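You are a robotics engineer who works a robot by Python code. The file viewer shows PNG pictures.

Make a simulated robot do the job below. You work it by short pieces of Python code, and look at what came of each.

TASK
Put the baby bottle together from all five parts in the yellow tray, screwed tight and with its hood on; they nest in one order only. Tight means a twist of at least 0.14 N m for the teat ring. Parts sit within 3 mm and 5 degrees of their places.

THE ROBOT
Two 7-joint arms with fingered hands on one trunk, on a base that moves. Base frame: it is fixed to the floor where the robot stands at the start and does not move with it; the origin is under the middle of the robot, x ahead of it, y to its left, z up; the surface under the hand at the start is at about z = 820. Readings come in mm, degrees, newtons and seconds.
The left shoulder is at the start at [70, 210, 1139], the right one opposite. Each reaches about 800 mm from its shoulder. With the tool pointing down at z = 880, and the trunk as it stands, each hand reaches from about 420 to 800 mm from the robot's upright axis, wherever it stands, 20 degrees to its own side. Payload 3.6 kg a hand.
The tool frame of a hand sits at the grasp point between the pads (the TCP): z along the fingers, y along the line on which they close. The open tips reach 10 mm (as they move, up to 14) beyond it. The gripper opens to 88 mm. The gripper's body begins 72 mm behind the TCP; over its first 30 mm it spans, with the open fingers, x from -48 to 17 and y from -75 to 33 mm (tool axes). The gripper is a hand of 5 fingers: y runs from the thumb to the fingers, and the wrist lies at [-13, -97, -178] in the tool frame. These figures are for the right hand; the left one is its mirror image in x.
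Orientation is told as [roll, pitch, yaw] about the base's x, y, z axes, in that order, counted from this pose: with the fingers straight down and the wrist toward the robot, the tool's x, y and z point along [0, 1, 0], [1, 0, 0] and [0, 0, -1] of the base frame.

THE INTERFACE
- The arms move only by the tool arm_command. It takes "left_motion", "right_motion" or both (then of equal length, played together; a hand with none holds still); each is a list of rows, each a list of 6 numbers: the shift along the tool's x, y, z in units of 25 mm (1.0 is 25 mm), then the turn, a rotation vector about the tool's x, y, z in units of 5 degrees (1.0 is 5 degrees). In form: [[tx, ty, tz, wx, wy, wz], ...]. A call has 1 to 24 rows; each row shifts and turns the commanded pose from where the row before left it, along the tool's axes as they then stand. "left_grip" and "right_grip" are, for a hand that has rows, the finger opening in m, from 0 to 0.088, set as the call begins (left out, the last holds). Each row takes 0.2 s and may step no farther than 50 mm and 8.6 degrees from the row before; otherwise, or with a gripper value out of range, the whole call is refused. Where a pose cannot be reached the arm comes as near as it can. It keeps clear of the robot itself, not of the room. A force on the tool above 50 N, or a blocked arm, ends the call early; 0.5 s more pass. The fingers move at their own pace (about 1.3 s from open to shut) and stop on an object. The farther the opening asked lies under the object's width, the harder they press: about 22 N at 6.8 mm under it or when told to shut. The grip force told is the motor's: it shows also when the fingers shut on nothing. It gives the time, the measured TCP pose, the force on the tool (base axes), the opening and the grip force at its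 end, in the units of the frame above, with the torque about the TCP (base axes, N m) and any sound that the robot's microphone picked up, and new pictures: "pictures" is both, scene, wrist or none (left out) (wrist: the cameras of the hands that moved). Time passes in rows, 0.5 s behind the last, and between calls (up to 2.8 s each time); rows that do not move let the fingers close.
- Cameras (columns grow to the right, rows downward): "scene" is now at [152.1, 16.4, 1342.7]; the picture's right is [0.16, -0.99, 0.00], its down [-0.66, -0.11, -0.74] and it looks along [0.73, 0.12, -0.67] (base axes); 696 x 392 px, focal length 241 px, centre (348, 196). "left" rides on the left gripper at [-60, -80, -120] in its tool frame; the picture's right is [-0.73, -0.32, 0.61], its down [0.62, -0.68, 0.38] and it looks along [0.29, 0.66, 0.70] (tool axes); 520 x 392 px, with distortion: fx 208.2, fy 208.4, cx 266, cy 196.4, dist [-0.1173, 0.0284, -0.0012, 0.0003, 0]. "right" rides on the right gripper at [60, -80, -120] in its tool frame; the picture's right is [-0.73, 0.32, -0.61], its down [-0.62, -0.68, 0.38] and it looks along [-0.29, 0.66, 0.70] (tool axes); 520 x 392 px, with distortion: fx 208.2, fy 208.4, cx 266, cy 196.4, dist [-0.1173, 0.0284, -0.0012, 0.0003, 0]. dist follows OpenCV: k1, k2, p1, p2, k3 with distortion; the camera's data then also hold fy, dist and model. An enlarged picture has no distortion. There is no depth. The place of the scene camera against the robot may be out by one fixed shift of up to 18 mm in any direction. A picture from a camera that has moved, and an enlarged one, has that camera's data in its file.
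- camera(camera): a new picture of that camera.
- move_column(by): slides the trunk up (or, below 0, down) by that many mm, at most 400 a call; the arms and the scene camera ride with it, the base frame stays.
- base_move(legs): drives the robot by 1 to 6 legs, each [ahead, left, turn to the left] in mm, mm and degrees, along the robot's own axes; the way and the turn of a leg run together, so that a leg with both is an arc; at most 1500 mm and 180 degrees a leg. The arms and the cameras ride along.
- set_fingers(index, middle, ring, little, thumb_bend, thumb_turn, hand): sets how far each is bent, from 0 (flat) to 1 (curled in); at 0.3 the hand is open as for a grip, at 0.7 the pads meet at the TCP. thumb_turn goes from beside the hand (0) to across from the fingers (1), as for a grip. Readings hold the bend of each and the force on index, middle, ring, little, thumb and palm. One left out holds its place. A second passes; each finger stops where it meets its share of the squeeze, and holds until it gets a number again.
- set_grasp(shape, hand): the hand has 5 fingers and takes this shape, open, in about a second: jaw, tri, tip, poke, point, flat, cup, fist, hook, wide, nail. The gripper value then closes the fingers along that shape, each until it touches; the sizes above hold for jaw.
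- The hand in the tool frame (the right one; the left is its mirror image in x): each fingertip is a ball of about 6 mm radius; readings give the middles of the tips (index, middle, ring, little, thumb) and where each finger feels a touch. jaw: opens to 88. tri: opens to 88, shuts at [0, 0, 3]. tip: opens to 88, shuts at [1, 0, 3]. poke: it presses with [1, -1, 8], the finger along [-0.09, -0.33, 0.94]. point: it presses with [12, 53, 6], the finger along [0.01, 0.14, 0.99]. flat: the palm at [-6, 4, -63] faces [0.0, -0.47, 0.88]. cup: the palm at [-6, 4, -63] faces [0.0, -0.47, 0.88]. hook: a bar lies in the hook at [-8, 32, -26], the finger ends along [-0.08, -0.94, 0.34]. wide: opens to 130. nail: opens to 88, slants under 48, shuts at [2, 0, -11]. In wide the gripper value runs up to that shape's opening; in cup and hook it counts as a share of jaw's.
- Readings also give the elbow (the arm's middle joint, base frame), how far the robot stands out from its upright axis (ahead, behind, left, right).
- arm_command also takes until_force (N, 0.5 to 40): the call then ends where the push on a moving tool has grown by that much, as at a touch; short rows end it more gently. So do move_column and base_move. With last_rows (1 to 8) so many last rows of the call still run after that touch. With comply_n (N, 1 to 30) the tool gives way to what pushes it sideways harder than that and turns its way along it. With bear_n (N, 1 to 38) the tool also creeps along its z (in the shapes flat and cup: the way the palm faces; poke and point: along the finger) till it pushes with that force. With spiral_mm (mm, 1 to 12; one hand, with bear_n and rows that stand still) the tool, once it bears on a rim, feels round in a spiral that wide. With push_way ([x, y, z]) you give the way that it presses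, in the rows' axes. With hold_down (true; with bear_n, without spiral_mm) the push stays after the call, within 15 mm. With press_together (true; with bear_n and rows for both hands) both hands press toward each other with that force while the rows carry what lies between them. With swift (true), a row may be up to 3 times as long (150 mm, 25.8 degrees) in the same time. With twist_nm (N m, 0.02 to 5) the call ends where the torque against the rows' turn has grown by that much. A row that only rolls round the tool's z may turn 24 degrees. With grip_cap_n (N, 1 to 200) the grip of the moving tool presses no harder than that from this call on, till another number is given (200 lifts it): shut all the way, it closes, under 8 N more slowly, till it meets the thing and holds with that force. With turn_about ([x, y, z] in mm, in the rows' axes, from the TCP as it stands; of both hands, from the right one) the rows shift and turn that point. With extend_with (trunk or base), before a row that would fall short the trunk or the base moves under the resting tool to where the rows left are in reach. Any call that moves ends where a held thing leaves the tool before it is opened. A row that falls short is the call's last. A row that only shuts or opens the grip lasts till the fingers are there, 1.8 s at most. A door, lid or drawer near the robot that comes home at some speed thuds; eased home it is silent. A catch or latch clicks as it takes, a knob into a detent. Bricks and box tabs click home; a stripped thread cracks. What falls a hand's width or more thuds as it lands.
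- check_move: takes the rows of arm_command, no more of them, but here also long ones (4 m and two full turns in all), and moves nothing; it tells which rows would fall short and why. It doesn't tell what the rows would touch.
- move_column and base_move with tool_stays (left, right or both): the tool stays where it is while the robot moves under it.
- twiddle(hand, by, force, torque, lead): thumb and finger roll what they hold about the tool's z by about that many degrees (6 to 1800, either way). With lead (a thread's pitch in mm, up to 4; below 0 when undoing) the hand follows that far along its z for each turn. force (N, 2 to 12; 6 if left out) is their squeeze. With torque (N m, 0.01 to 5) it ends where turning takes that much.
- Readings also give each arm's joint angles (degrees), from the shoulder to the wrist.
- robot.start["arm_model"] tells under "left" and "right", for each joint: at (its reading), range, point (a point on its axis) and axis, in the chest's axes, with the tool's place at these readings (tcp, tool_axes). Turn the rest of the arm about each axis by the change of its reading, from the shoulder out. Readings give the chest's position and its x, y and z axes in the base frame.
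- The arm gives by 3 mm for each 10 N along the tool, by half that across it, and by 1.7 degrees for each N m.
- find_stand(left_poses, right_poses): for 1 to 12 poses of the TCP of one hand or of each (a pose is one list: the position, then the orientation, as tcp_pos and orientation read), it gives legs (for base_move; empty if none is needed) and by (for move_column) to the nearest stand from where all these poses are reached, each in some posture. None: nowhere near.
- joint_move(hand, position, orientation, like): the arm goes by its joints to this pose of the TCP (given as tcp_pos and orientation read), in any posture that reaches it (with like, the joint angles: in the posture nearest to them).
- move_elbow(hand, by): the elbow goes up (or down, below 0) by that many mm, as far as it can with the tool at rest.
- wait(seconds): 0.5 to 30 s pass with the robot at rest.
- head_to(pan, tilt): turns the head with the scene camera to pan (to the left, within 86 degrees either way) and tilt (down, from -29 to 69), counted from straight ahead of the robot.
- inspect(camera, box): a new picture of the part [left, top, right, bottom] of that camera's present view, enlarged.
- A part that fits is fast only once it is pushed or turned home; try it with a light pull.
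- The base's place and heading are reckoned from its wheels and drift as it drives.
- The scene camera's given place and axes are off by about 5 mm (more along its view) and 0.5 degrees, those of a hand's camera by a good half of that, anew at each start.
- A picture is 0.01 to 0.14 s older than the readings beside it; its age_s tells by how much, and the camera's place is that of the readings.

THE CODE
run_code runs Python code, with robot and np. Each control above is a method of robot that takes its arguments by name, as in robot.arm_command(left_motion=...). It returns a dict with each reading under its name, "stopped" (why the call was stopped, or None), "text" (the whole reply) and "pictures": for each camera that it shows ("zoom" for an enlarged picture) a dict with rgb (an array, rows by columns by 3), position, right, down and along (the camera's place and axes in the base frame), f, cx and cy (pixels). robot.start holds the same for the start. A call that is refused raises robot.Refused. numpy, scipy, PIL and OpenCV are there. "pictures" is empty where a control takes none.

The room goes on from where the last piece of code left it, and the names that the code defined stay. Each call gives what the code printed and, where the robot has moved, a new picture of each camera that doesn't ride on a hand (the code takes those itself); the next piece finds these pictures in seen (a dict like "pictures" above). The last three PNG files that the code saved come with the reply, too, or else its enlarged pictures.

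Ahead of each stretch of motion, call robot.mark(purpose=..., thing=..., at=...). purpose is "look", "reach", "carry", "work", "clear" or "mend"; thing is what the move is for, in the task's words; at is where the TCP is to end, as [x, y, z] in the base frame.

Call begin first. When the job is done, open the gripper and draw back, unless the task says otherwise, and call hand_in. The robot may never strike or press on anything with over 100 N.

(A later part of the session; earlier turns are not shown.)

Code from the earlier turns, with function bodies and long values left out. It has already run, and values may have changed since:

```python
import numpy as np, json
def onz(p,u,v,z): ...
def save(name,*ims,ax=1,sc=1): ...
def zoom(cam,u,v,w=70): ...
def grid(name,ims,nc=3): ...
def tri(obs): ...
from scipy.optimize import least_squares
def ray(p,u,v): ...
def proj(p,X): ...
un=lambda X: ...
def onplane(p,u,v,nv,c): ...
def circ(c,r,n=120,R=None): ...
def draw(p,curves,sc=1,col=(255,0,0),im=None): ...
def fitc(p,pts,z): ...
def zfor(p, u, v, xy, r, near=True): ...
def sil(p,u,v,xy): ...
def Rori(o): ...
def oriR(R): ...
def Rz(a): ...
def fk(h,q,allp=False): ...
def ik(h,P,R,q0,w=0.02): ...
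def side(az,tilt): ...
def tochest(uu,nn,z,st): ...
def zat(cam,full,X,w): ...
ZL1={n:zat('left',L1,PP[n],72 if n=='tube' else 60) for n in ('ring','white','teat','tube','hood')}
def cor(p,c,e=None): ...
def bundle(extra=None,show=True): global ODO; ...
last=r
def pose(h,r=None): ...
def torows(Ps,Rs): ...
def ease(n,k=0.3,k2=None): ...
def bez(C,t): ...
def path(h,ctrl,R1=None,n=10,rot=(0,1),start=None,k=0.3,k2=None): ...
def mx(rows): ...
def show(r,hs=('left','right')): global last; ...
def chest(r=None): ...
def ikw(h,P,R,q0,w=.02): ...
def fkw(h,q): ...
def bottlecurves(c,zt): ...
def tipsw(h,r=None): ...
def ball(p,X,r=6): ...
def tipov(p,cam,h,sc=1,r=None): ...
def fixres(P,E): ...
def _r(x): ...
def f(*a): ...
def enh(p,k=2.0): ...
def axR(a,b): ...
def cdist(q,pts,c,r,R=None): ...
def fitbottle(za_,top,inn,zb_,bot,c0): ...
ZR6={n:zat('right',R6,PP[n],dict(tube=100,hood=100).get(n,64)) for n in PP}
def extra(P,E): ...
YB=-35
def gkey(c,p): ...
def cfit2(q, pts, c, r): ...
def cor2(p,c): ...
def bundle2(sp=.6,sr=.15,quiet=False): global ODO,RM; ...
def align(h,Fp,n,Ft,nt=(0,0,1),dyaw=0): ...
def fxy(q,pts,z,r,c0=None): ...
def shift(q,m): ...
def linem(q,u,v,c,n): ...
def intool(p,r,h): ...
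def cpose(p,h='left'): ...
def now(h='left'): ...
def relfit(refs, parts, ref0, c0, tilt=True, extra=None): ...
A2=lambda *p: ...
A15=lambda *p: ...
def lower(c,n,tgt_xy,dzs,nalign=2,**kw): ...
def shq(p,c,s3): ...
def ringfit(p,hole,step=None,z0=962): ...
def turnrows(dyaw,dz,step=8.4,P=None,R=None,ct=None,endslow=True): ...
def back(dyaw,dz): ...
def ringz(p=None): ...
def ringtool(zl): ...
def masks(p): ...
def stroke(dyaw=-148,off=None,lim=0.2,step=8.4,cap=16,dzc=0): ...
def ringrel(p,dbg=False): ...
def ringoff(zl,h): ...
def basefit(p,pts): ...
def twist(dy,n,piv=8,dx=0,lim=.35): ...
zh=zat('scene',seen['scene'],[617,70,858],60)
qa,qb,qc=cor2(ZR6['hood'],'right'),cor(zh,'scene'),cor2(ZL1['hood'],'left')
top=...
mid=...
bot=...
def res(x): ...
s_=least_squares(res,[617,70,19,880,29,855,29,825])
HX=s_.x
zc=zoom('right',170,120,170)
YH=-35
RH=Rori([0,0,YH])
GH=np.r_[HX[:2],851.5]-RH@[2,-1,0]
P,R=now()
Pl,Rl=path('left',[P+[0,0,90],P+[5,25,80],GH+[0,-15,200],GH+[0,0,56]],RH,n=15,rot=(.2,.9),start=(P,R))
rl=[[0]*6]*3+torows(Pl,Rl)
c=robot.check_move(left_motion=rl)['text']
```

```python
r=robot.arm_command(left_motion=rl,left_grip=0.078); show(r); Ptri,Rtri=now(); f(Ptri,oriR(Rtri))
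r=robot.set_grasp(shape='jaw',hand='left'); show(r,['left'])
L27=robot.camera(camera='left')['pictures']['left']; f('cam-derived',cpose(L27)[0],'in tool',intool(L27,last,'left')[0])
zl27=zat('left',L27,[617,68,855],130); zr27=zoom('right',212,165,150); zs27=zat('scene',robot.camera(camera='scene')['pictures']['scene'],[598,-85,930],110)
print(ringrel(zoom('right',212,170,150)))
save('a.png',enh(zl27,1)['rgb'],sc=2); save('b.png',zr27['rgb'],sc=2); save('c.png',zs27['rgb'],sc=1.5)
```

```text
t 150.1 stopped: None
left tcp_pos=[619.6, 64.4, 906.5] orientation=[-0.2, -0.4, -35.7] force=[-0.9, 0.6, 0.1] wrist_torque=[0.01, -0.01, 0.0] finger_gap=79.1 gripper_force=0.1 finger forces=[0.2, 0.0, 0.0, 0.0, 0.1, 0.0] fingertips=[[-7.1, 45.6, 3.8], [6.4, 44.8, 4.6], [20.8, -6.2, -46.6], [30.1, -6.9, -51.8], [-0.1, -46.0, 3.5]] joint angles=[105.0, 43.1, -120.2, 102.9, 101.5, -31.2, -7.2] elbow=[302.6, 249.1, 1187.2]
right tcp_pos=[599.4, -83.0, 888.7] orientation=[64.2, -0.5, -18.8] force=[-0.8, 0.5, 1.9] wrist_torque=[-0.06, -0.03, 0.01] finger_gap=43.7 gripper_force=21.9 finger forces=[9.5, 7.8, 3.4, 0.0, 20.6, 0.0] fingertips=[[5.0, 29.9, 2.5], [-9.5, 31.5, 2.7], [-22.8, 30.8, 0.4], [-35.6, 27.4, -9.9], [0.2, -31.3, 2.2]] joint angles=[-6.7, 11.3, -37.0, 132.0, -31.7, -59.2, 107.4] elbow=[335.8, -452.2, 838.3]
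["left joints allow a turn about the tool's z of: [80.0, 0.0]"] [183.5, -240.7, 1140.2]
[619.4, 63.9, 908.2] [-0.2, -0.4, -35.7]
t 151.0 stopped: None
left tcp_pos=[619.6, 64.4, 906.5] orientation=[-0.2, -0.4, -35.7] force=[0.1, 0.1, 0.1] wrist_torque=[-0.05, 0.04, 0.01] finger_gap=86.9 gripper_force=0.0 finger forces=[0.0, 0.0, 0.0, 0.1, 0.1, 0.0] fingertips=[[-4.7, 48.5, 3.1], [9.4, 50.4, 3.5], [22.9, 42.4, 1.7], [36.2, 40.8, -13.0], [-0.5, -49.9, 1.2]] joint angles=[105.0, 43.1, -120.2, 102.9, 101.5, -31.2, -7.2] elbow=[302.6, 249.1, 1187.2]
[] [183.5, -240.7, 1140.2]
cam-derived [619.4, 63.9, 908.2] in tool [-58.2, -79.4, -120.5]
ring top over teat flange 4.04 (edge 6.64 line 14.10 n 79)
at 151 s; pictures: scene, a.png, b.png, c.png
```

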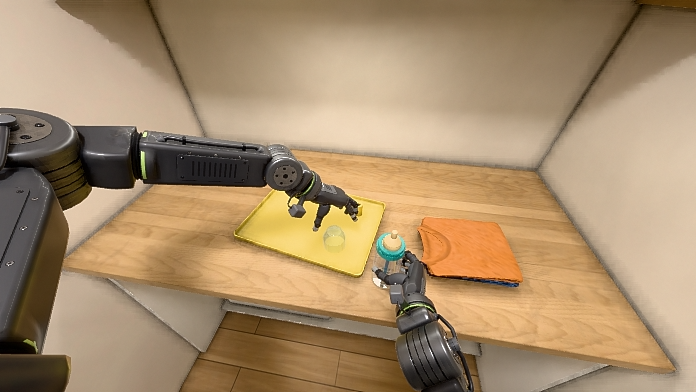

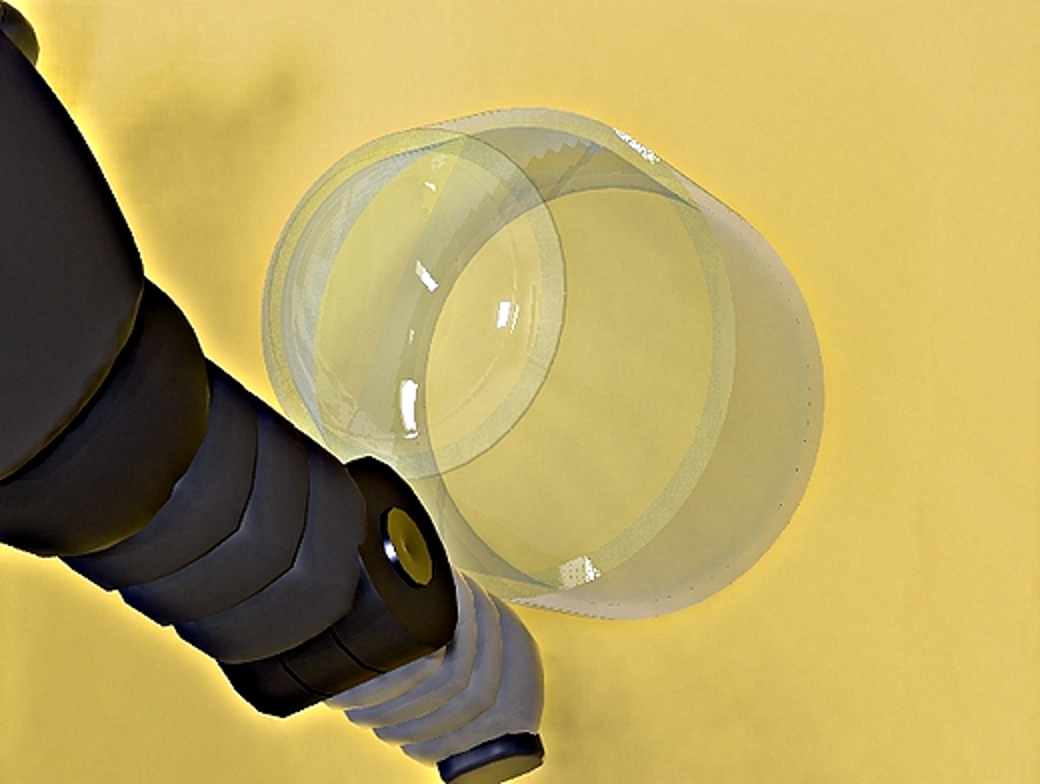

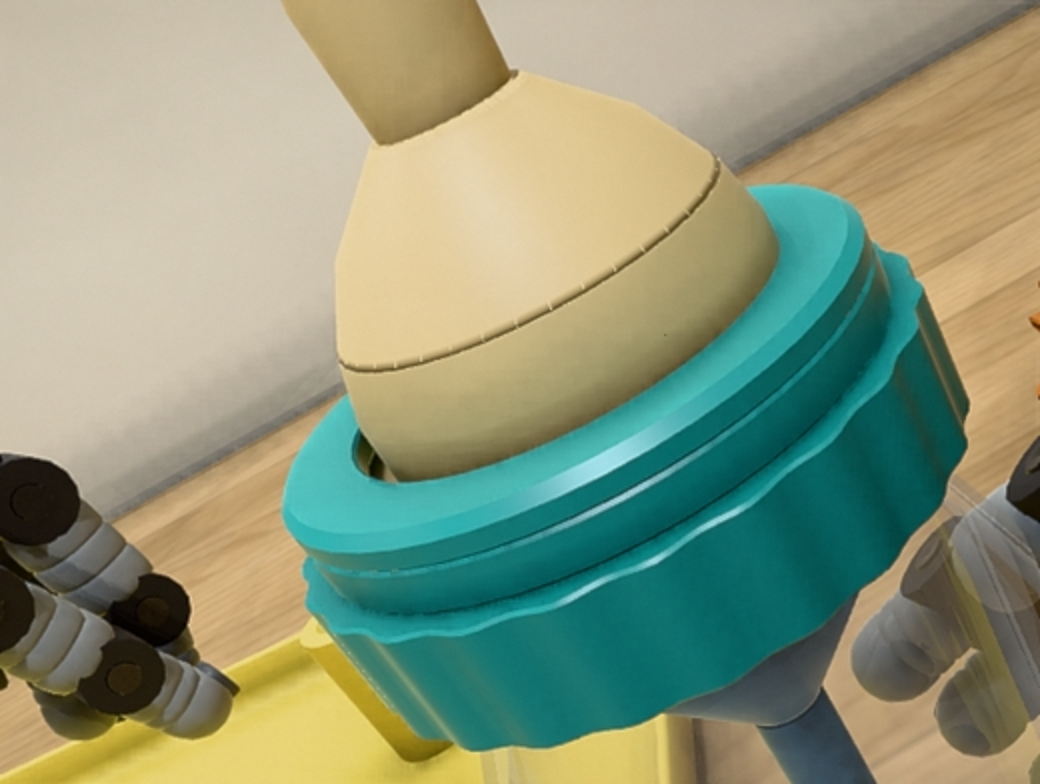

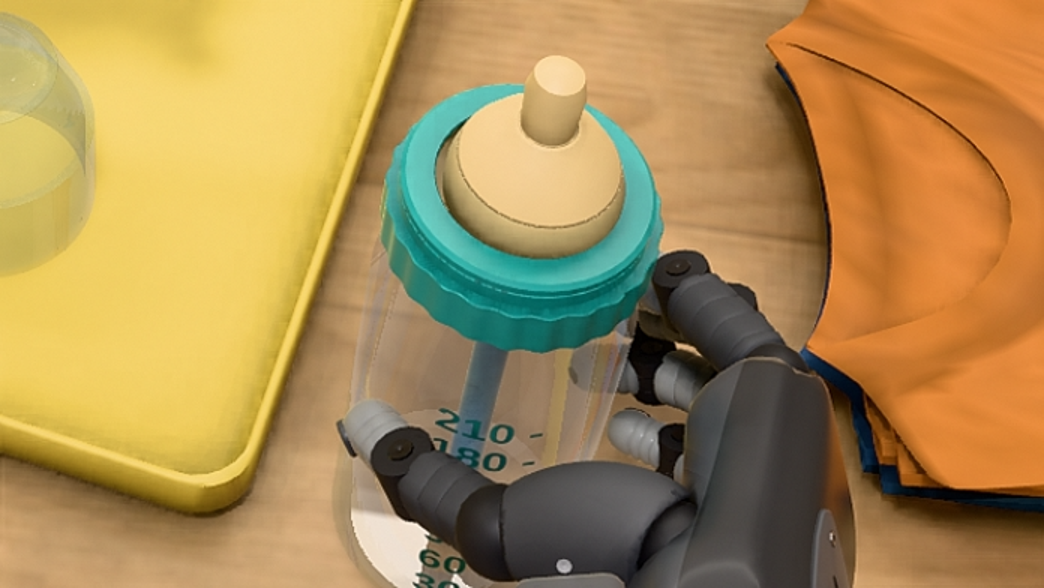

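```python
q=cor(zl27,'left')
for pts,r_,z in((A2((262,320),(300,195),(420,127),(510,160),(565,290),(535,390),(430,478),(290,420)),19.6,877.4),(A2((520,108),(620,130),(700,205),(735,340),(700,470),(620,560),(530,598)),29.3,854.9),(A2((770,245),(820,350),(815,450),(760,555),(640,618)),29.5,825.6)):
    f(fitc(q,pts,z),fxy(q,pts,z,r_,HX[:2])[0])
```

```text
[[617.3, 67.3], 19.8, 0.2] [617.3, 67.3]
[[617.3, 67.3], 29.7, 0.2] [616.9, 67.1]
[[617.3, 67.3], 29.8, 0.1] [616.9, 67.3]
at 151 s; pictures: none, as the robot has not moved
```

```python
GH=np.r_[617.3,67.3,851.0]-RH@[1.8,-.3,0]
P,R=now()
Pl,Rl=path('left',[GH+[0,0,30],GH],RH,n=7,start=(P,R))
r=robot.arm_command(left_motion=torows(Pl,Rl),left_grip=0.074); show(r,['left']); P,R=now(); f(GH,P,oriR(R))
d=R.T@(GH-P); d=d if np.linalg.norm(d)>1.2 else d*0
r=robot.arm_command(left_motion=[[*(d/25),0,0,0]]+[[0]*6]*7,left_grip=0.0,grip_cap_n=16); show(r,['left']); print(r.get('left_touch')); f(now()[0])
zl28=zoom('left',268,225,170); zr28=zat('right',robot.camera(camera='right')['pictures']['right'],[617,67,860],120)
save('a.png',enh(zl28,1)['rgb'],sc=2); save('b.png',enh(zr28,1)['rgb'],sc=2)
```

```text
t 153.1 stopped: None
left tcp_pos=[617.2, 65.8, 848.8] orientation=[0.3, -0.1, -34.8] force=[-0.1, 0.5, 0.3] wrist_torque=[0.01, -0.02, 0.01] finger_gap=75.2 gripper_force=0.0 finger forces=[0.0, 0.0, 0.1, 0.0, 0.0, 0.0] fingertips=[[-4.8, 41.0, 3.3], [9.4, 43.2, 4.1], [22.4, 44.7, -0.2], [36.2, 40.8, -13.0], [0.0, -44.0, 1.8]] joint angles=[99.4, 41.0, -124.3, 100.9, 93.3, -24.0, -2.4] elbow=[312.5, 247.3, 1165.8]
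["left joints allow a turn about the tool's z of: [0.0, 0.0]"] [182.9, -241.3, 1142.2]
[616.5, 65.7, 851.0] [616.2, 65.8, 849.6] [0.3, -0.1, -34.8]
t 154.9 stopped: None
left tcp_pos=[616.5, 65.6, 850.4] orientation=[0.3, -0.1, -34.7] force=[-0.2, 0.2, 0.3] wrist_torque=[0.01, 0.01, -0.04] finger_gap=54.8 gripper_force=16.2 finger forces=[3.9, 9.2, 0.0, 0.0, 13.1, 0.1] fingertips=[[-5.5, 36.1, 4.9], [9.5, 35.6, 3.2], [22.9, 32.7, 0.2], [36.1, 34.4, -11.0], [-1.0, -28.0, 2.6]] joint angles=[99.5, 41.0, -124.2, 101.0, 93.3, -24.2, -2.3] elbow=[311.8, 245.0, 1168.1]
["left joints allow a turn about the tool's z of: [0.0, 0.0]"] [183.1, -241.3, 1142.2]
[[-3.8, 32.9, -1.4], [8.6, 33.0, 3.5], None, None, [-0.9, -24.6, 2.3]]
[616.4, 66.0, 850.3]
at 155 s; pictures: scene, a.png, b.png
```

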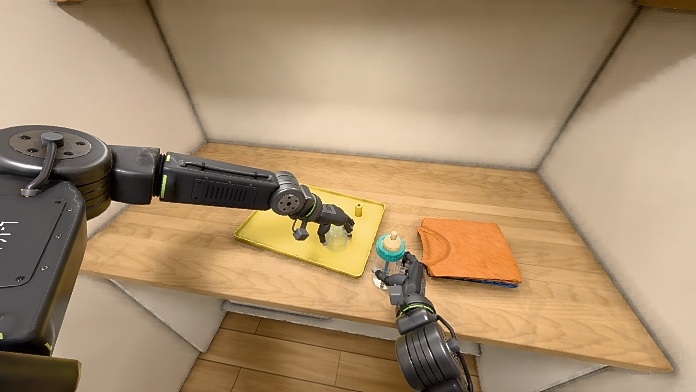

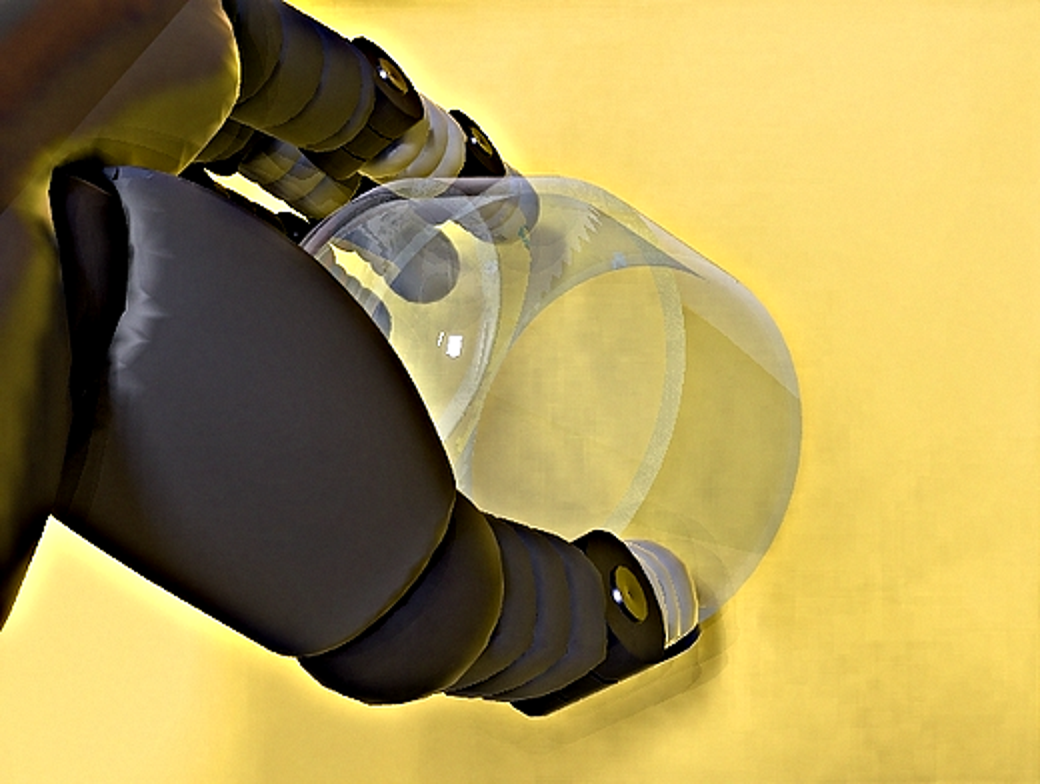

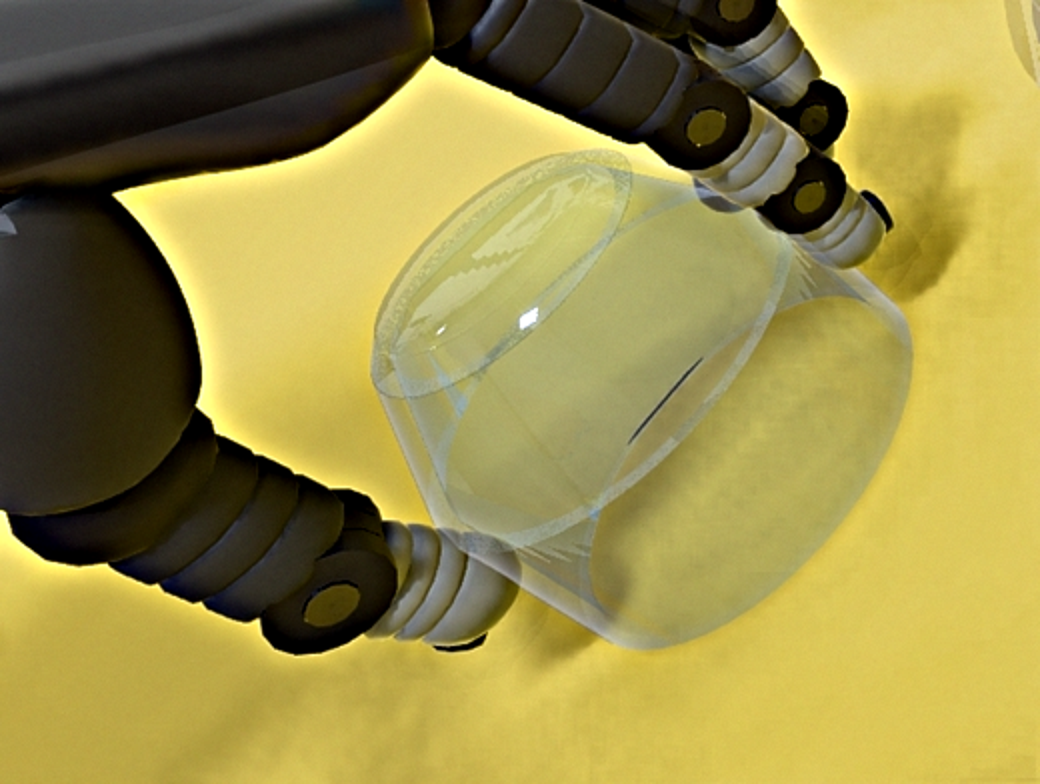

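```python
x=ringfit(zr27,A2((351,458),(365,477),(400,483),(460,473),(540,445),(620,405),(700,347),(760,288),(779,255),(357,430)),A2((322,590),(350,607),(400,615),(480,605),(560,578),(660,524),(760,450),(840,375),(888,305)),957)
qs=cor(zs27,'scene'); f('scene',fitc(qs,A15((434,172),(450,135),(605,115),(622,205),(590,243),(540,258),(480,242),(445,208)),957.7))
RG=np.array([597.0,-86.0,958.0])
P,R=now(); RT=Rori([0,0,YB]); E=np.r_[RG[:2],992]-RT@[1.5,4.3,0]
robot.mark(purpose='carry',thing='hood',at=[E[0],E[1],976])
Pl,Rl=path('left',[P+[0,0,110],P+[0,-5,260],E+[5,40,95],E+[0,0,85],E+[0,0,55],E],RT,n=18,start=(P,R))
rl=torows(Pl,Rl); print(mx(rl)); c=robot.check_move(left_motion=rl)['text']; print(c)
f([(np.linalg.norm(p[:2]-E[:2]),p[2]-25) for p in Pl])
```

```text
ring top [597.8, -86.5, 957.1] tilt [1.6, -0.2] [0.0, -0.1, -0.0, 0.1, 0.2, 0.4, 0.2, 0.3, 0.6, 0.3, 0.2, -0.2, -0.0, 0.2, 0.2, -0.2, -0.7, -0.7, 0.0]
scene [[601.2, -86.1], 20.8, 1.4]
(np.float64(24.917816611529645), np.float64(0.031884408414742015))
every row is in reach
left fingertips at the last pose, as now bent (base frame): [[619.0, -110.0, 987.0], [628.0, -98.0, 989.0], [633.0, -85.0, 992.0], [641.0, -75.0, 1003.0], [569.0, -70.0, 989.0]]
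[[152.6, 825.3], [152.6, 832.8], [152.5, 846.8], [152.0, 866.1], [150.7, 889.1], [148.1, 913.7], [143.9, 938.2], [137.6, 962.3], [128.6, 985.6], [116.2, 1007.1], [99.7, 1025.7], [78.9, 1039.3], [54.9, 1045.6], [30.4, 1042.4], [10.8, 1028.0], [2.2, 1007.0], [0.3, 988.0], [0.0, 974.2], [0.0, 967.0]]
at 155 s; pictures: scene
```

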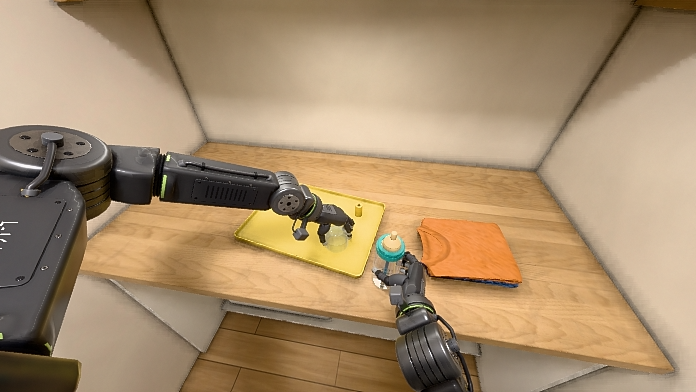

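```python
Pl,Rl=path('left',[P+[0,0,100],P+[0,-10,225],E+[5,40,65],E+[0,0,65],E+[0,0,40],E],RT,n=17,start=(P,R))
rl=torows(Pl,Rl); f([(np.linalg.norm(p[:2]-E[:2]),p[2]-25) for p in Pl[8:]])
r=robot.arm_command(left_motion=rl); show(r); print(r.get('left_touch')); f(E,now()[0],oriR(now()[1]))
zr29=zoom('right',200,155,190); zl29=zoom('left',300,245,170); zs29=zat('scene',seen['scene'],[598,-85,975],80)
save('a.png',enh(zr29,1)['rgb'],sc=2); save('b.png',enh(zl29,1)['rgb'],sc=2); save('c.png',enh(zs29,1)['rgb'],sc=1.5)
```

```text
[[121.8, 975.2], [107.3, 993.5], [89.2, 1008.2], [68.1, 1018.1], [45.1, 1022.2], [22.2, 1018.8], [5.6, 1005.1], [0.6, 987.4], [0.0, 974.0], [0.0, 967.0]]
t 158.8 stopped: None
left tcp_pos=[592.8, -85.5, 993.0] orientation=[-0.1, 0.0, -35.2] force=[-0.5, -1.4, 0.3] wrist_torque=[0.03, -0.02, 0.0] finger_gap=53.0 gripper_force=15.7 finger forces=[2.5, 10.1, 0.9, 0.0, 13.5, 0.0] fingertips=[[-5.5, 36.1, 4.9], [10.2, 36.1, 4.0], [22.8, 31.8, 0.8], [36.1, 34.4, -11.0], [-0.6, -26.2, 2.1]] joint angles=[122.8, 26.7, -120.3, 117.5, 89.3, -32.1, 34.6] elbow=[340.8, 186.6, 1283.1]
right tcp_pos=[599.6, -83.5, 888.7] orientation=[64.2, -0.5, -18.8] force=[-0.4, -0.1, 1.5] wrist_torque=[-0.06, -0.03, -0.01] finger_gap=44.1 gripper_force=22.0 finger forces=[10.0, 7.0, 3.7, 0.0, 19.7, 0.1] fingertips=[[4.6, 30.2, 3.2], [-9.3, 31.6, 3.4], [-22.8, 30.8, 0.4], [-35.6, 27.4, -9.9], [0.2, -31.3, 2.2]] joint angles=[-6.7, 11.3, -37.0, 132.0, -31.7, -59.2, 107.4] elbow=[335.0, -447.8, 836.6]
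["left joints allow a turn about the tool's z of: [100.0, -130.0]"] [183.2, -241.6, 1139.6]
[[-4.1, 32.7, 3.8], [8.6, 33.5, 3.9], [20.9, 27.3, 0.3], None, [1.6, -23.9, 1.9]]
[592.6, -84.8, 992.0] [592.4, -85.5, 993.9] [-0.1, 0.0, -35.2]
at 159 s; pictures: scene, a.png, b.png, c.png
```

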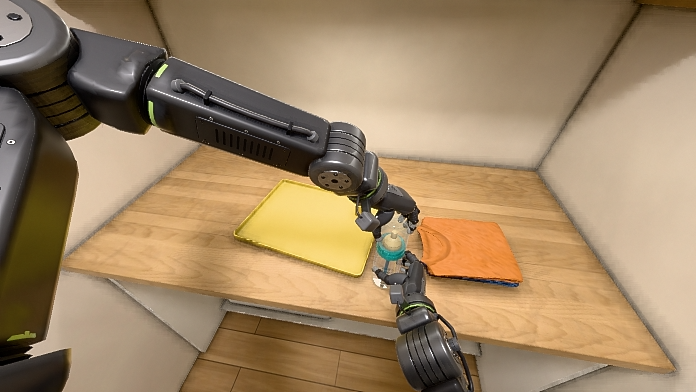

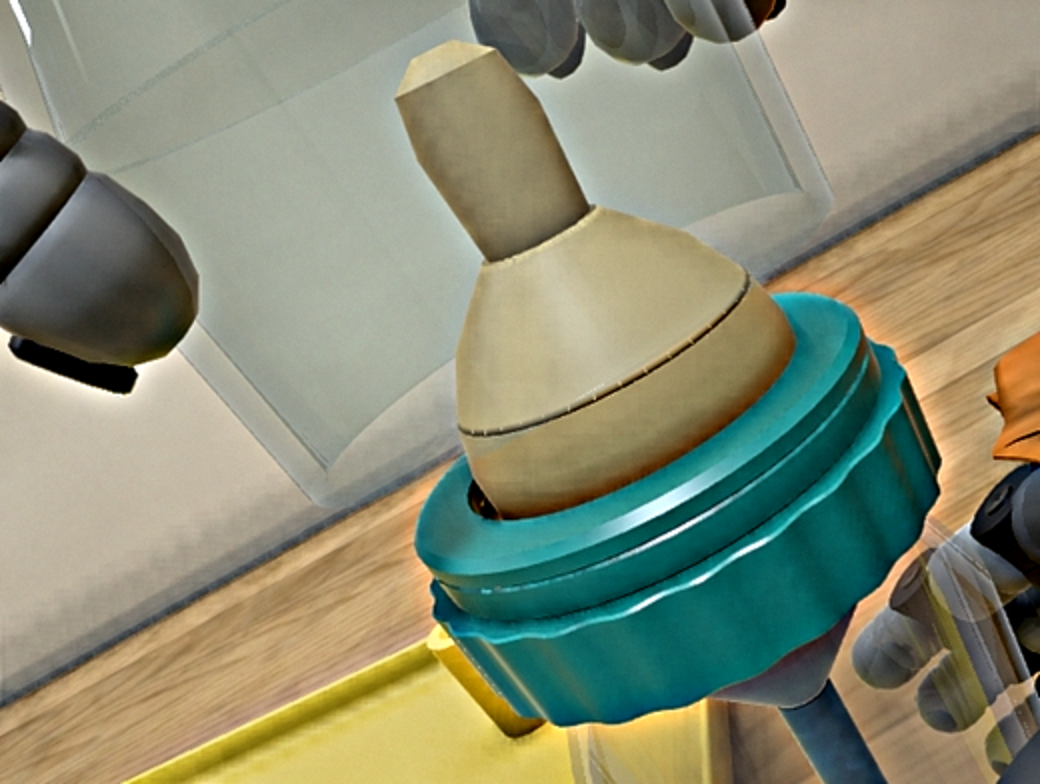

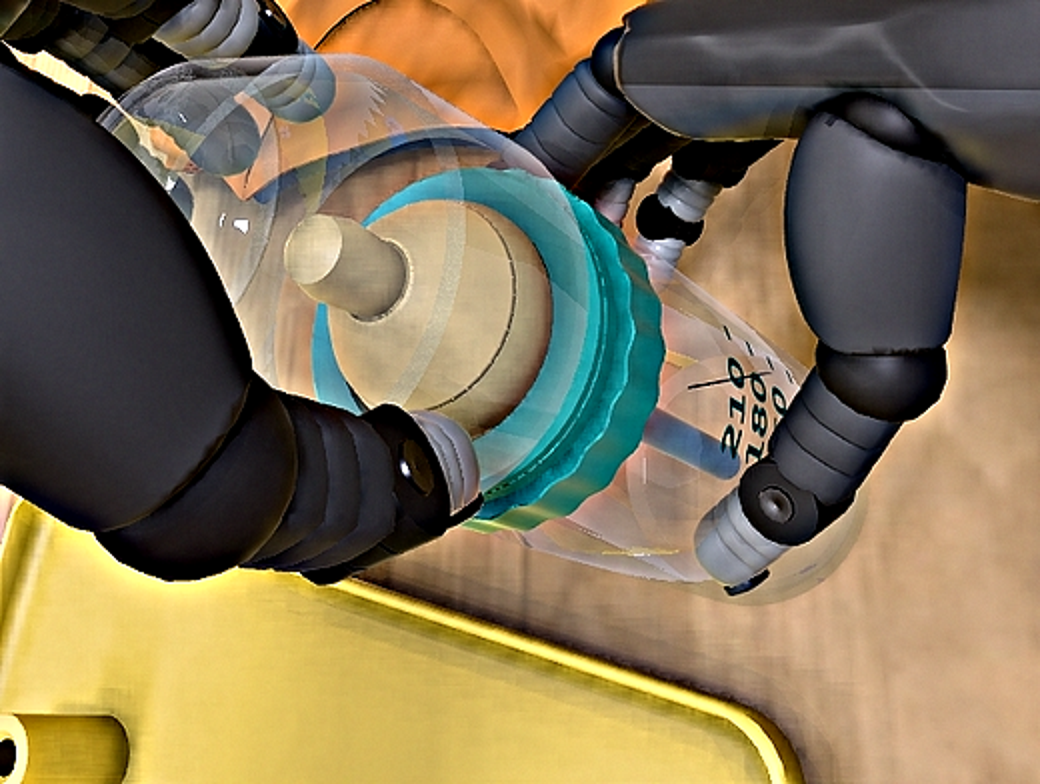

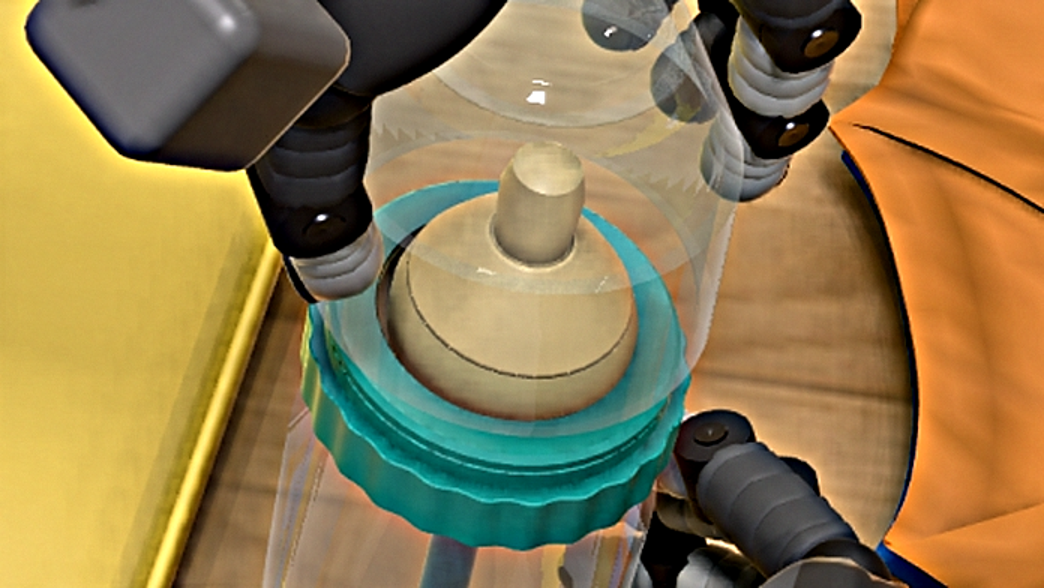

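```python
refs=dict(right=(zr29,[(A2((445,595),(480,620),(540,622),(620,596),(720,537),(810,462),(870,395)),26.3,-6.5),(A2((468,500),(480,514),(520,519),(580,505),(660,467),(740,410),(790,355)),19,0),(A2((415,540),(430,497),(465,458),(780,293),(830,298),(858,320)),26.2,-.5)]),
 left=(zl29,[(A2((520,235),(550,300),(540,370),(505,420)),19,0),(A2((365,222),(420,180),(480,167),(313,350)),25.9,-.3)]),
 scene=(zs29,[(A15((376,300),(395,360),(460,405),(530,418),(600,400)),19,0),(A15((380,208),(450,182),(495,180),(600,215),(660,275)),25.9,-.3)]))
parts=dict(right=[(A2((315,503),(833,205),(340,507),(570,402),(610,385),(820,232)),29.7,0),(A2((328,468),(380,415),(450,358),(690,222),(750,200),(798,192)),27,0)],
 left=[(A2((520,145),(570,200),(592,280),(585,360),(550,430),(490,490)),29.7,0),(A2((310,200),(370,152),(440,138),(490,143)),27,0),(A2((350,55),(420,90),(458,160),(463,250),(440,340),(400,405)),29.7,29.3)],
 scene=[(A15((325,345),(380,400),(450,428),(520,436),(600,424),(670,392),(705,345)),29.7,0),(A15((400,245),(460,280),(550,293),(640,283),(700,258)),29.7,29.3),(A15((450,90),(500,115),(570,125),(640,112)),19.8,51.8)])
c,n,sh=relfit(refs,parts,RG,RG+[0,0,10])
for cam in refs:
    q=shq(refs[cam][0],cam,sh[cam]); Rn=axR(n[0]/n[2],n[1]/n[2])
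    f(cam,[cdist(q,p,RG+[0,0,dz],r_) for p,r_,dz in refs[cam][1]],[cdist(q,p,c+n*dz,r_,Rn) for p,r_,dz in parts[cam]])
q=shq(zr29,'right',sh['right']); f('sil',[sil(q,u/2,v/2,RG[:2]) for u,v in[(180,348),(312,500),(762,35),(833,200),(432,590),(936,455),(560,722)]])
```

```text
part-ref [-1.1, 0.0, 10.6] tilt [2.3, 2.4] shifts [-2.2, 0.5, 1.0, -1.1, 0.2, -3.0, 0.9, 0.9, -2.8] rms*10 4.5 max 1.5
right [[0.4, 0.1, 0.3, 0.0, -0.8, -1.3, -0.3], [0.2, -0.2, -0.1, 0.0, 0.1, 0.1, 0.6], [-0.3, -0.0, -0.1, -0.3, -0.5, 0.6]] [[-0.2, 0.3, 0.2, -0.3, 0.3, 0.8], [0.4, -0.1, 0.1, 0.0, 0.0, 0.2]]
left [[-0.3, -0.1, 0.0, -0.1], [-0.9, -0.5, 0.1, -0.9]] [[-0.3, 0.2, 0.5, 0.7, 0.1, -0.3], [1.5, 0.8, -0.2, 0.5], [-0.7, -0.3, -0.1, -0.2, -0.2, -0.6]]
scene [[-0.4, -0.2, -0.6, -0.3, 0.7], [-0.1, -0.1, 0.1, 0.1, 0.2]] [[1.0, 1.3, 0.6, -0.2, -0.7, -0.2, -0.1], [-0.7, -0.0, -0.6, -0.3, 0.5], [0.1, 0.1, 0.0, 0.2]]
sil [[30.1, 984.0], [30.1, 968.0], [29.1, 983.8], [29.1, 968.3], [27.1, 954.2], [28.3, 938.0], [25.7, 933.0]]
at 159 s; pictures: none, as the robot has not moved
```

```python
parts['right']+= [(A2((75,135),(160,62),(255,0)),29.7,29.3),(A2((100,172),(200,143),(330,80),(460,10)),27.2,29.3)]
cams=list(refs); Q={c_:cor(refs[c_][0],c_) for c_ in cams}
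def res(x):
    R=axR(*x[3:5]); R2=axR(*x[5:7]); out=[]; i0=16
    pri=[]
    for i,c_ in enumerate(cams):
        q=dict(Q[c_]); q['position']=q['position']+x[7+3*i:10+3*i]
        for pts,r_,dz in refs[c_][1]:
            out.append(cdist(q,pts,RG+R2[:,2]*(dz+x[i0+1]),r_+x[i0],R2)/.25); pri+=[x[i0]/.25,x[i0+1]/.4]; i0+=2
        for pts,r_,dz in parts[c_]:
            out.append(cdist(q,pts,x[:3]+R[:,2]*(dz+x[i0+1]),r_+x[i0],R)/.25); pri+=[x[i0]/.25,x[i0+1]/.5]; i0+=2
        out.append(x[7+3*i:10+3*i]/2)
    return np.r_[np.concatenate(out),pri]
nn=sum(len(refs[c_][1])+len(parts[c_]) for c_ in cams)
s_=least_squares(res,np.r_[c,0,0,0,0,np.zeros(9+2*nn)],x_scale=[1]*3+[.01]*4+[1]*(9+2*nn),loss='soft_l1'); x=s_.x
sd=np.sqrt(np.diag(np.linalg.inv(s_.jac.T@s_.jac)))
f('hood-ring',x[:3]-RG,sd[:3],'hood tilt',np.degrees(x[3:5]),np.degrees(sd[3:5]),'ring tilt',np.degrees(x[5:7]),np.degrees(sd[5:7]),'shifts',x[7:16],s_.cost)
XH=x
```

```text
hood-ring [-1.1, 0.1, 10.5] [0.4, 0.2, 0.4] hood tilt [2.7, 2.4] [0.3, 0.2] ring tilt [0.5, 0.0] [0.6, 0.4] shifts [-1.2, 1.1, 0.7, -2.1, 0.5, -0.9, -0.5, 0.6, -1.1] 55.3
at 159 s; pictures: none, as the robot has not moved
```

```python
c=XH[:3]; n=axR(XH[3]-XH[5]*.6,XH[4]-XH[6]*.6)[:,2]
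r=lower(c,n,RG[:2],[1,3,5.5,8,10,11.5,13,14.5,16,17.5,19,20.5],nalign=3,until_force=5)
zr30=zoom('right',205,162,180); zl30=zoom('left',290,240,170); zs30=zat('scene',seen['scene'],[598,-85,968],80)
save('a.png',enh(zr30,1)['rgb'],sc=2); save('b.png',enh(zl30,1)['rgb'],sc=2); save('c.png',enh(zs30,1)['rgb'],sc=1.5)
```

```text
t 162.0 stopped: stopped in row 12 (left hand): the force on the tool changed by as much as was asked; the commanded pose now lies on the row's line, as far along as the tool got
left tcp_pos=[592.6, -86.3, 975.1] orientation=[3.2, -0.4, -35.3] force=[0.3, 1.1, 2.2] wrist_torque=[0.01, 0.08, -0.04] finger_gap=54.0 gripper_force=16.3 finger forces=[2.8, 9.8, 1.3, 0.0, 13.3, 0.0] fingertips=[[-5.9, 35.3, 4.5], [9.1, 35.6, 3.8], [22.6, 31.7, -0.2], [36.1, 34.4, -11.0], [0.3, -28.0, 1.6]] joint angles=[122.3, 24.5, -122.7, 119.5, 77.4, -31.1, 44.4] elbow=[353.6, 180.7, 1283.5]
right tcp_pos=[600.5, -83.6, 888.0] orientation=[64.2, -0.6, -18.8] force=[-0.9, 0.0, 0.5] wrist_torque=[-0.08, -0.06, 0.03] finger_gap=44.1 gripper_force=21.6 finger forces=[9.6, 7.0, 3.7, 0.1, 20.3, 0.0] fingertips=[[4.9, 29.1, 2.9], [-9.4, 30.7, 3.6], [-22.8, 30.8, 0.4], [-35.6, 27.4, -9.9], [0.2, -31.3, 2.2]] joint angles=[-6.8, 11.4, -37.0, 131.8, -31.9, -58.8, 107.6] elbow=[334.8, -454.1, 836.3]
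["left joints allow a turn about the tool's z of: [0.0, -130.0]", 'heard: snap', "stopped in row 12 (left hand): the force on the tool changed by as much as was asked; the commanded pose now lies on the row's line, as far along as the tool got"] [183.3, -240.9, 1140.5]
from [592.4, -85.5, 993.9] to [591.8, -87.2, 975.7] [3.2, -0.5, -35.3] sank 18.2
at 162 s; pictures: scene, a.png, b.png, c.png
```

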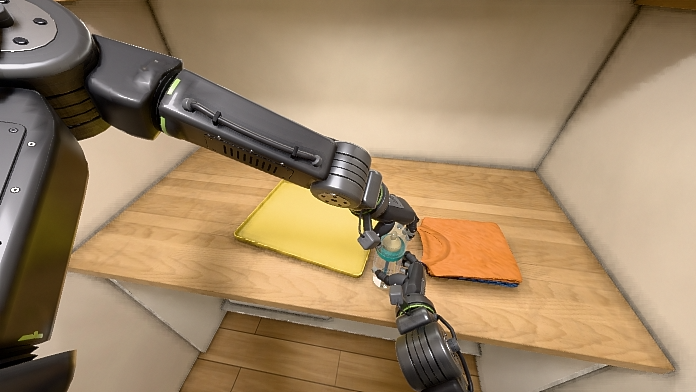

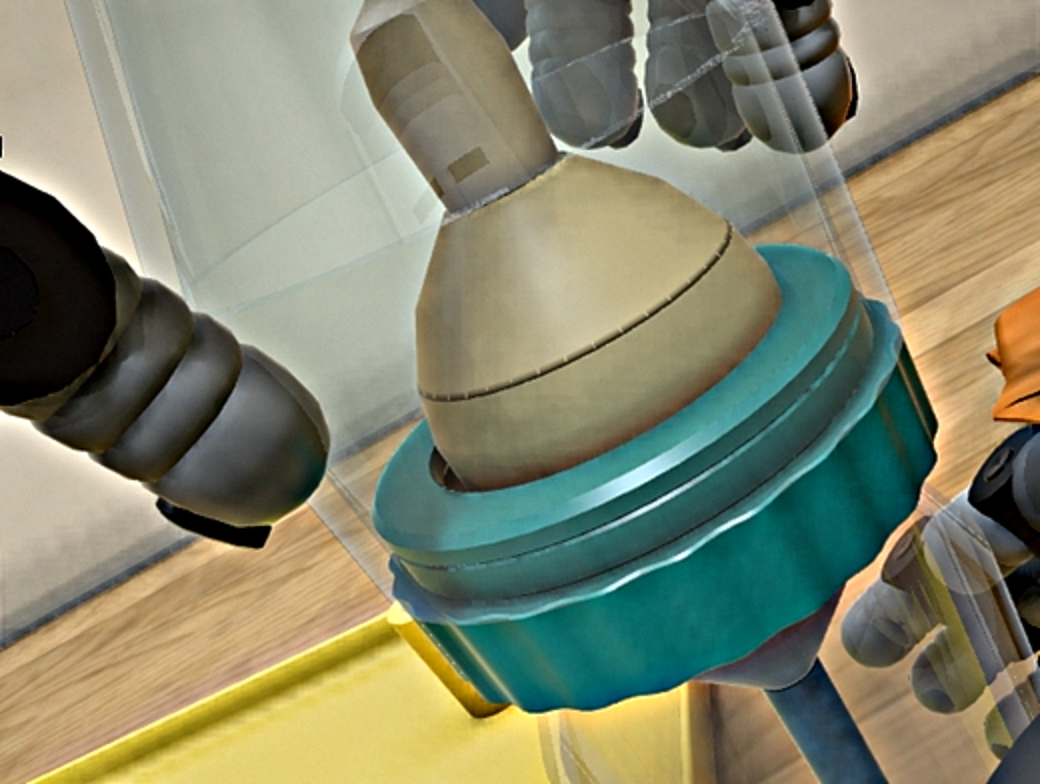

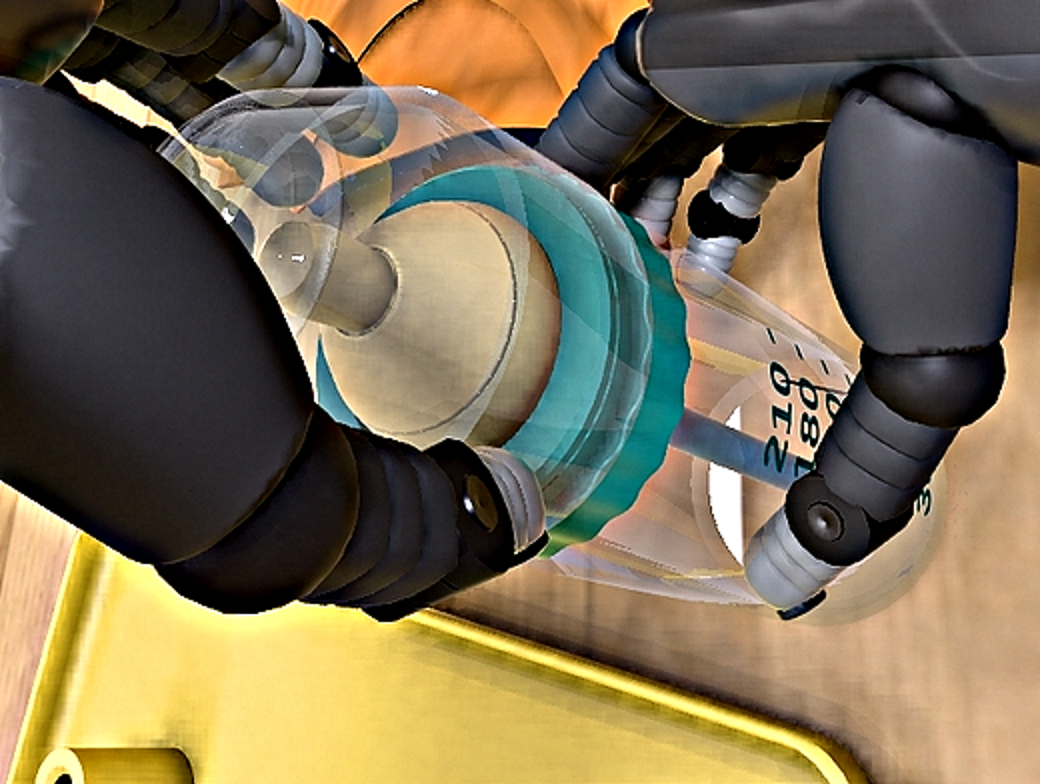

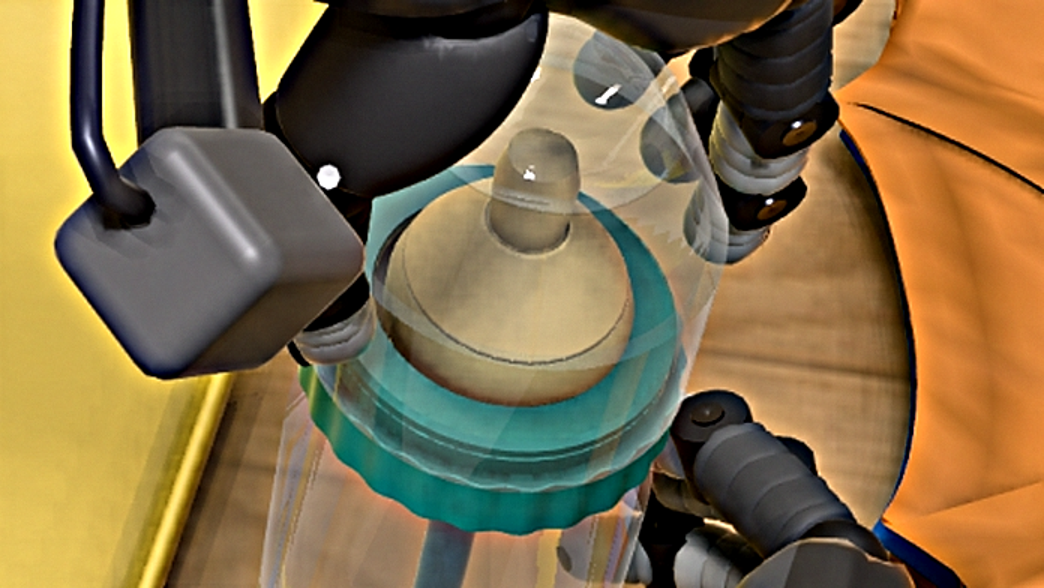

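```python
P,R=now(); EL=np.array([560,70,1085.])
robot.mark(purpose='clear',thing='hood',at=EL.tolist())
Pl,Rl=path('left',[P+[0,0,75],P+[-5,25,105],EL],Rori([0,0,-15]),n=12,rot=(.3,1),start=(P,R))
rl=[[0]*6]*3+torows(Pl,Rl); f([(np.linalg.norm(p[:2]-P[:2]),p[2]) for p in Pl]); c=robot.check_move(left_motion=rl)['text']; print(c)
assert c.startswith('every')
r=robot.arm_command(left_motion=rl,left_grip=0.088); show(r)
zr31=zoom('right',190,140,230); zs31=zat('scene',seen['scene'],[598,-85,930],130)
save('a.png',enh(zr31,1)['rgb'],sc=2); save('b.png',enh(zs31,.7)['rgb'],sc=1.5)
Pr_,Rr_=now('right'); fwR=np.r_[Rr_[:2,2],0]; fwR/=np.linalg.norm(fwR); yR=Rr_[:,1]
ER=Pr_-fwR*115+yR*75+[0,0,95]
Pr,Rr=path('right',[Pr_-fwR*70+[0,0,12],Pr_-fwR*100+yR*15+[0,0,45],ER],Rr_,n=11,start=(Pr_,Rr_))
rr=[[0]*6]*4+torows(Pr,Rr); f([((p-Pr_)@fwR,(p-Pr_)@yR,p[2]) for p in Pr]); print(robot.check_move(right_motion=rr)['text'])
```

```text
[[0.0, 975.7], [0.1, 983.9], [1.2, 1000.2], [5.2, 1020.9], [14.6, 1041.2], [30.1, 1057.2], [49.7, 1068.0], [71.1, 1074.9], [93.1, 1079.3], [115.3, 1082.2], [136.3, 1083.9], [152.4, 1084.7], [160.4, 1085.0]]
every row is in reach
left fingertips at the last pose, as now bent (base frame): [[593.0, 57.0, 1079.0], [598.0, 71.0, 1080.0], [597.0, 85.0, 1084.0], [603.0, 97.0, 1095.0], [534.0, 78.0, 1082.0]]
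t 166.8 stopped: None
left tcp_pos=[560.2, 71.1, 1083.9] orientation=[0.2, -0.2, -15.2] force=[0.0, 0.9, 0.6] wrist_torque=[0.01, 0.02, -0.03] finger_gap=81.6 gripper_force=0.0 finger forces=[0.0, 0.0, 0.0, 0.1, 0.1, 0.0] fingertips=[[-5.3, 46.1, 3.0], [10.2, 50.3, 3.9], [24.3, 49.4, 0.2], [36.1, 45.9, -14.5], [0.1, -50.9, 1.7]] joint angles=[136.9, 51.5, -122.6, 119.1, 101.8, -48.2, 25.3] elbow=[209.8, 247.5, 1281.6]
right tcp_pos=[600.8, -83.2, 887.9] orientation=[64.1, -0.6, -18.8] force=[-0.7, -0.1, 0.9] wrist_torque=[-0.01, -0.07, 0.0] finger_gap=44.1 gripper_force=22.1 finger forces=[9.9, 7.5, 3.6, 0.0, 19.7, 0.1] fingertips=[[3.7, 29.4, 3.6], [-9.1, 31.1, 3.5], [-22.8, 30.8, 0.4], [-35.6, 27.4, -9.9], [0.9, -30.8, 2.0]] joint angles=[-6.7, 11.3, -37.0, 131.8, -31.8, -59.0, 107.5] elbow=[336.5, -450.8, 836.8]
["left joints allow a turn about the tool's z of: [80.0, -120.0]"] [184.0, -241.0, 1140.3]
[[0.0, 0.0, 887.8], [-7.6, 0.0, 889.3], [-22.3, 0.6, 892.7], [-40.5, 2.4, 898.7], [-58.2, 6.2, 907.1], [-73.8, 12.5, 917.6], [-86.7, 21.4, 929.8], [-96.8, 32.5, 942.9], [-104.4, 45.3, 956.2], [-109.9, 58.7, 968.9], [-113.3, 69.6, 978.6], [-114.8, 75.3, 983.3]]
right hand would fall short: row 9, 10, 11, 12, 13, 14 (row 9: joint 4 at its end (1 is at the shoulder); short by 16.0 mm and 0.0 degrees; the last pose is in reach with the trunk moved by 100.0 mm; with extend_with the robot looks for a place from which the rows are in reach)
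right fingertips at the last pose, as now bent (base frame): [[663.0, -221.0, 987.0], [662.0, -228.0, 975.0], [659.0, -236.0, 964.0], [652.0, -249.0, 956.0], [605.0, -205.0, 984.0]]
at 168 s; pictures: scene, a.png, b.png
```

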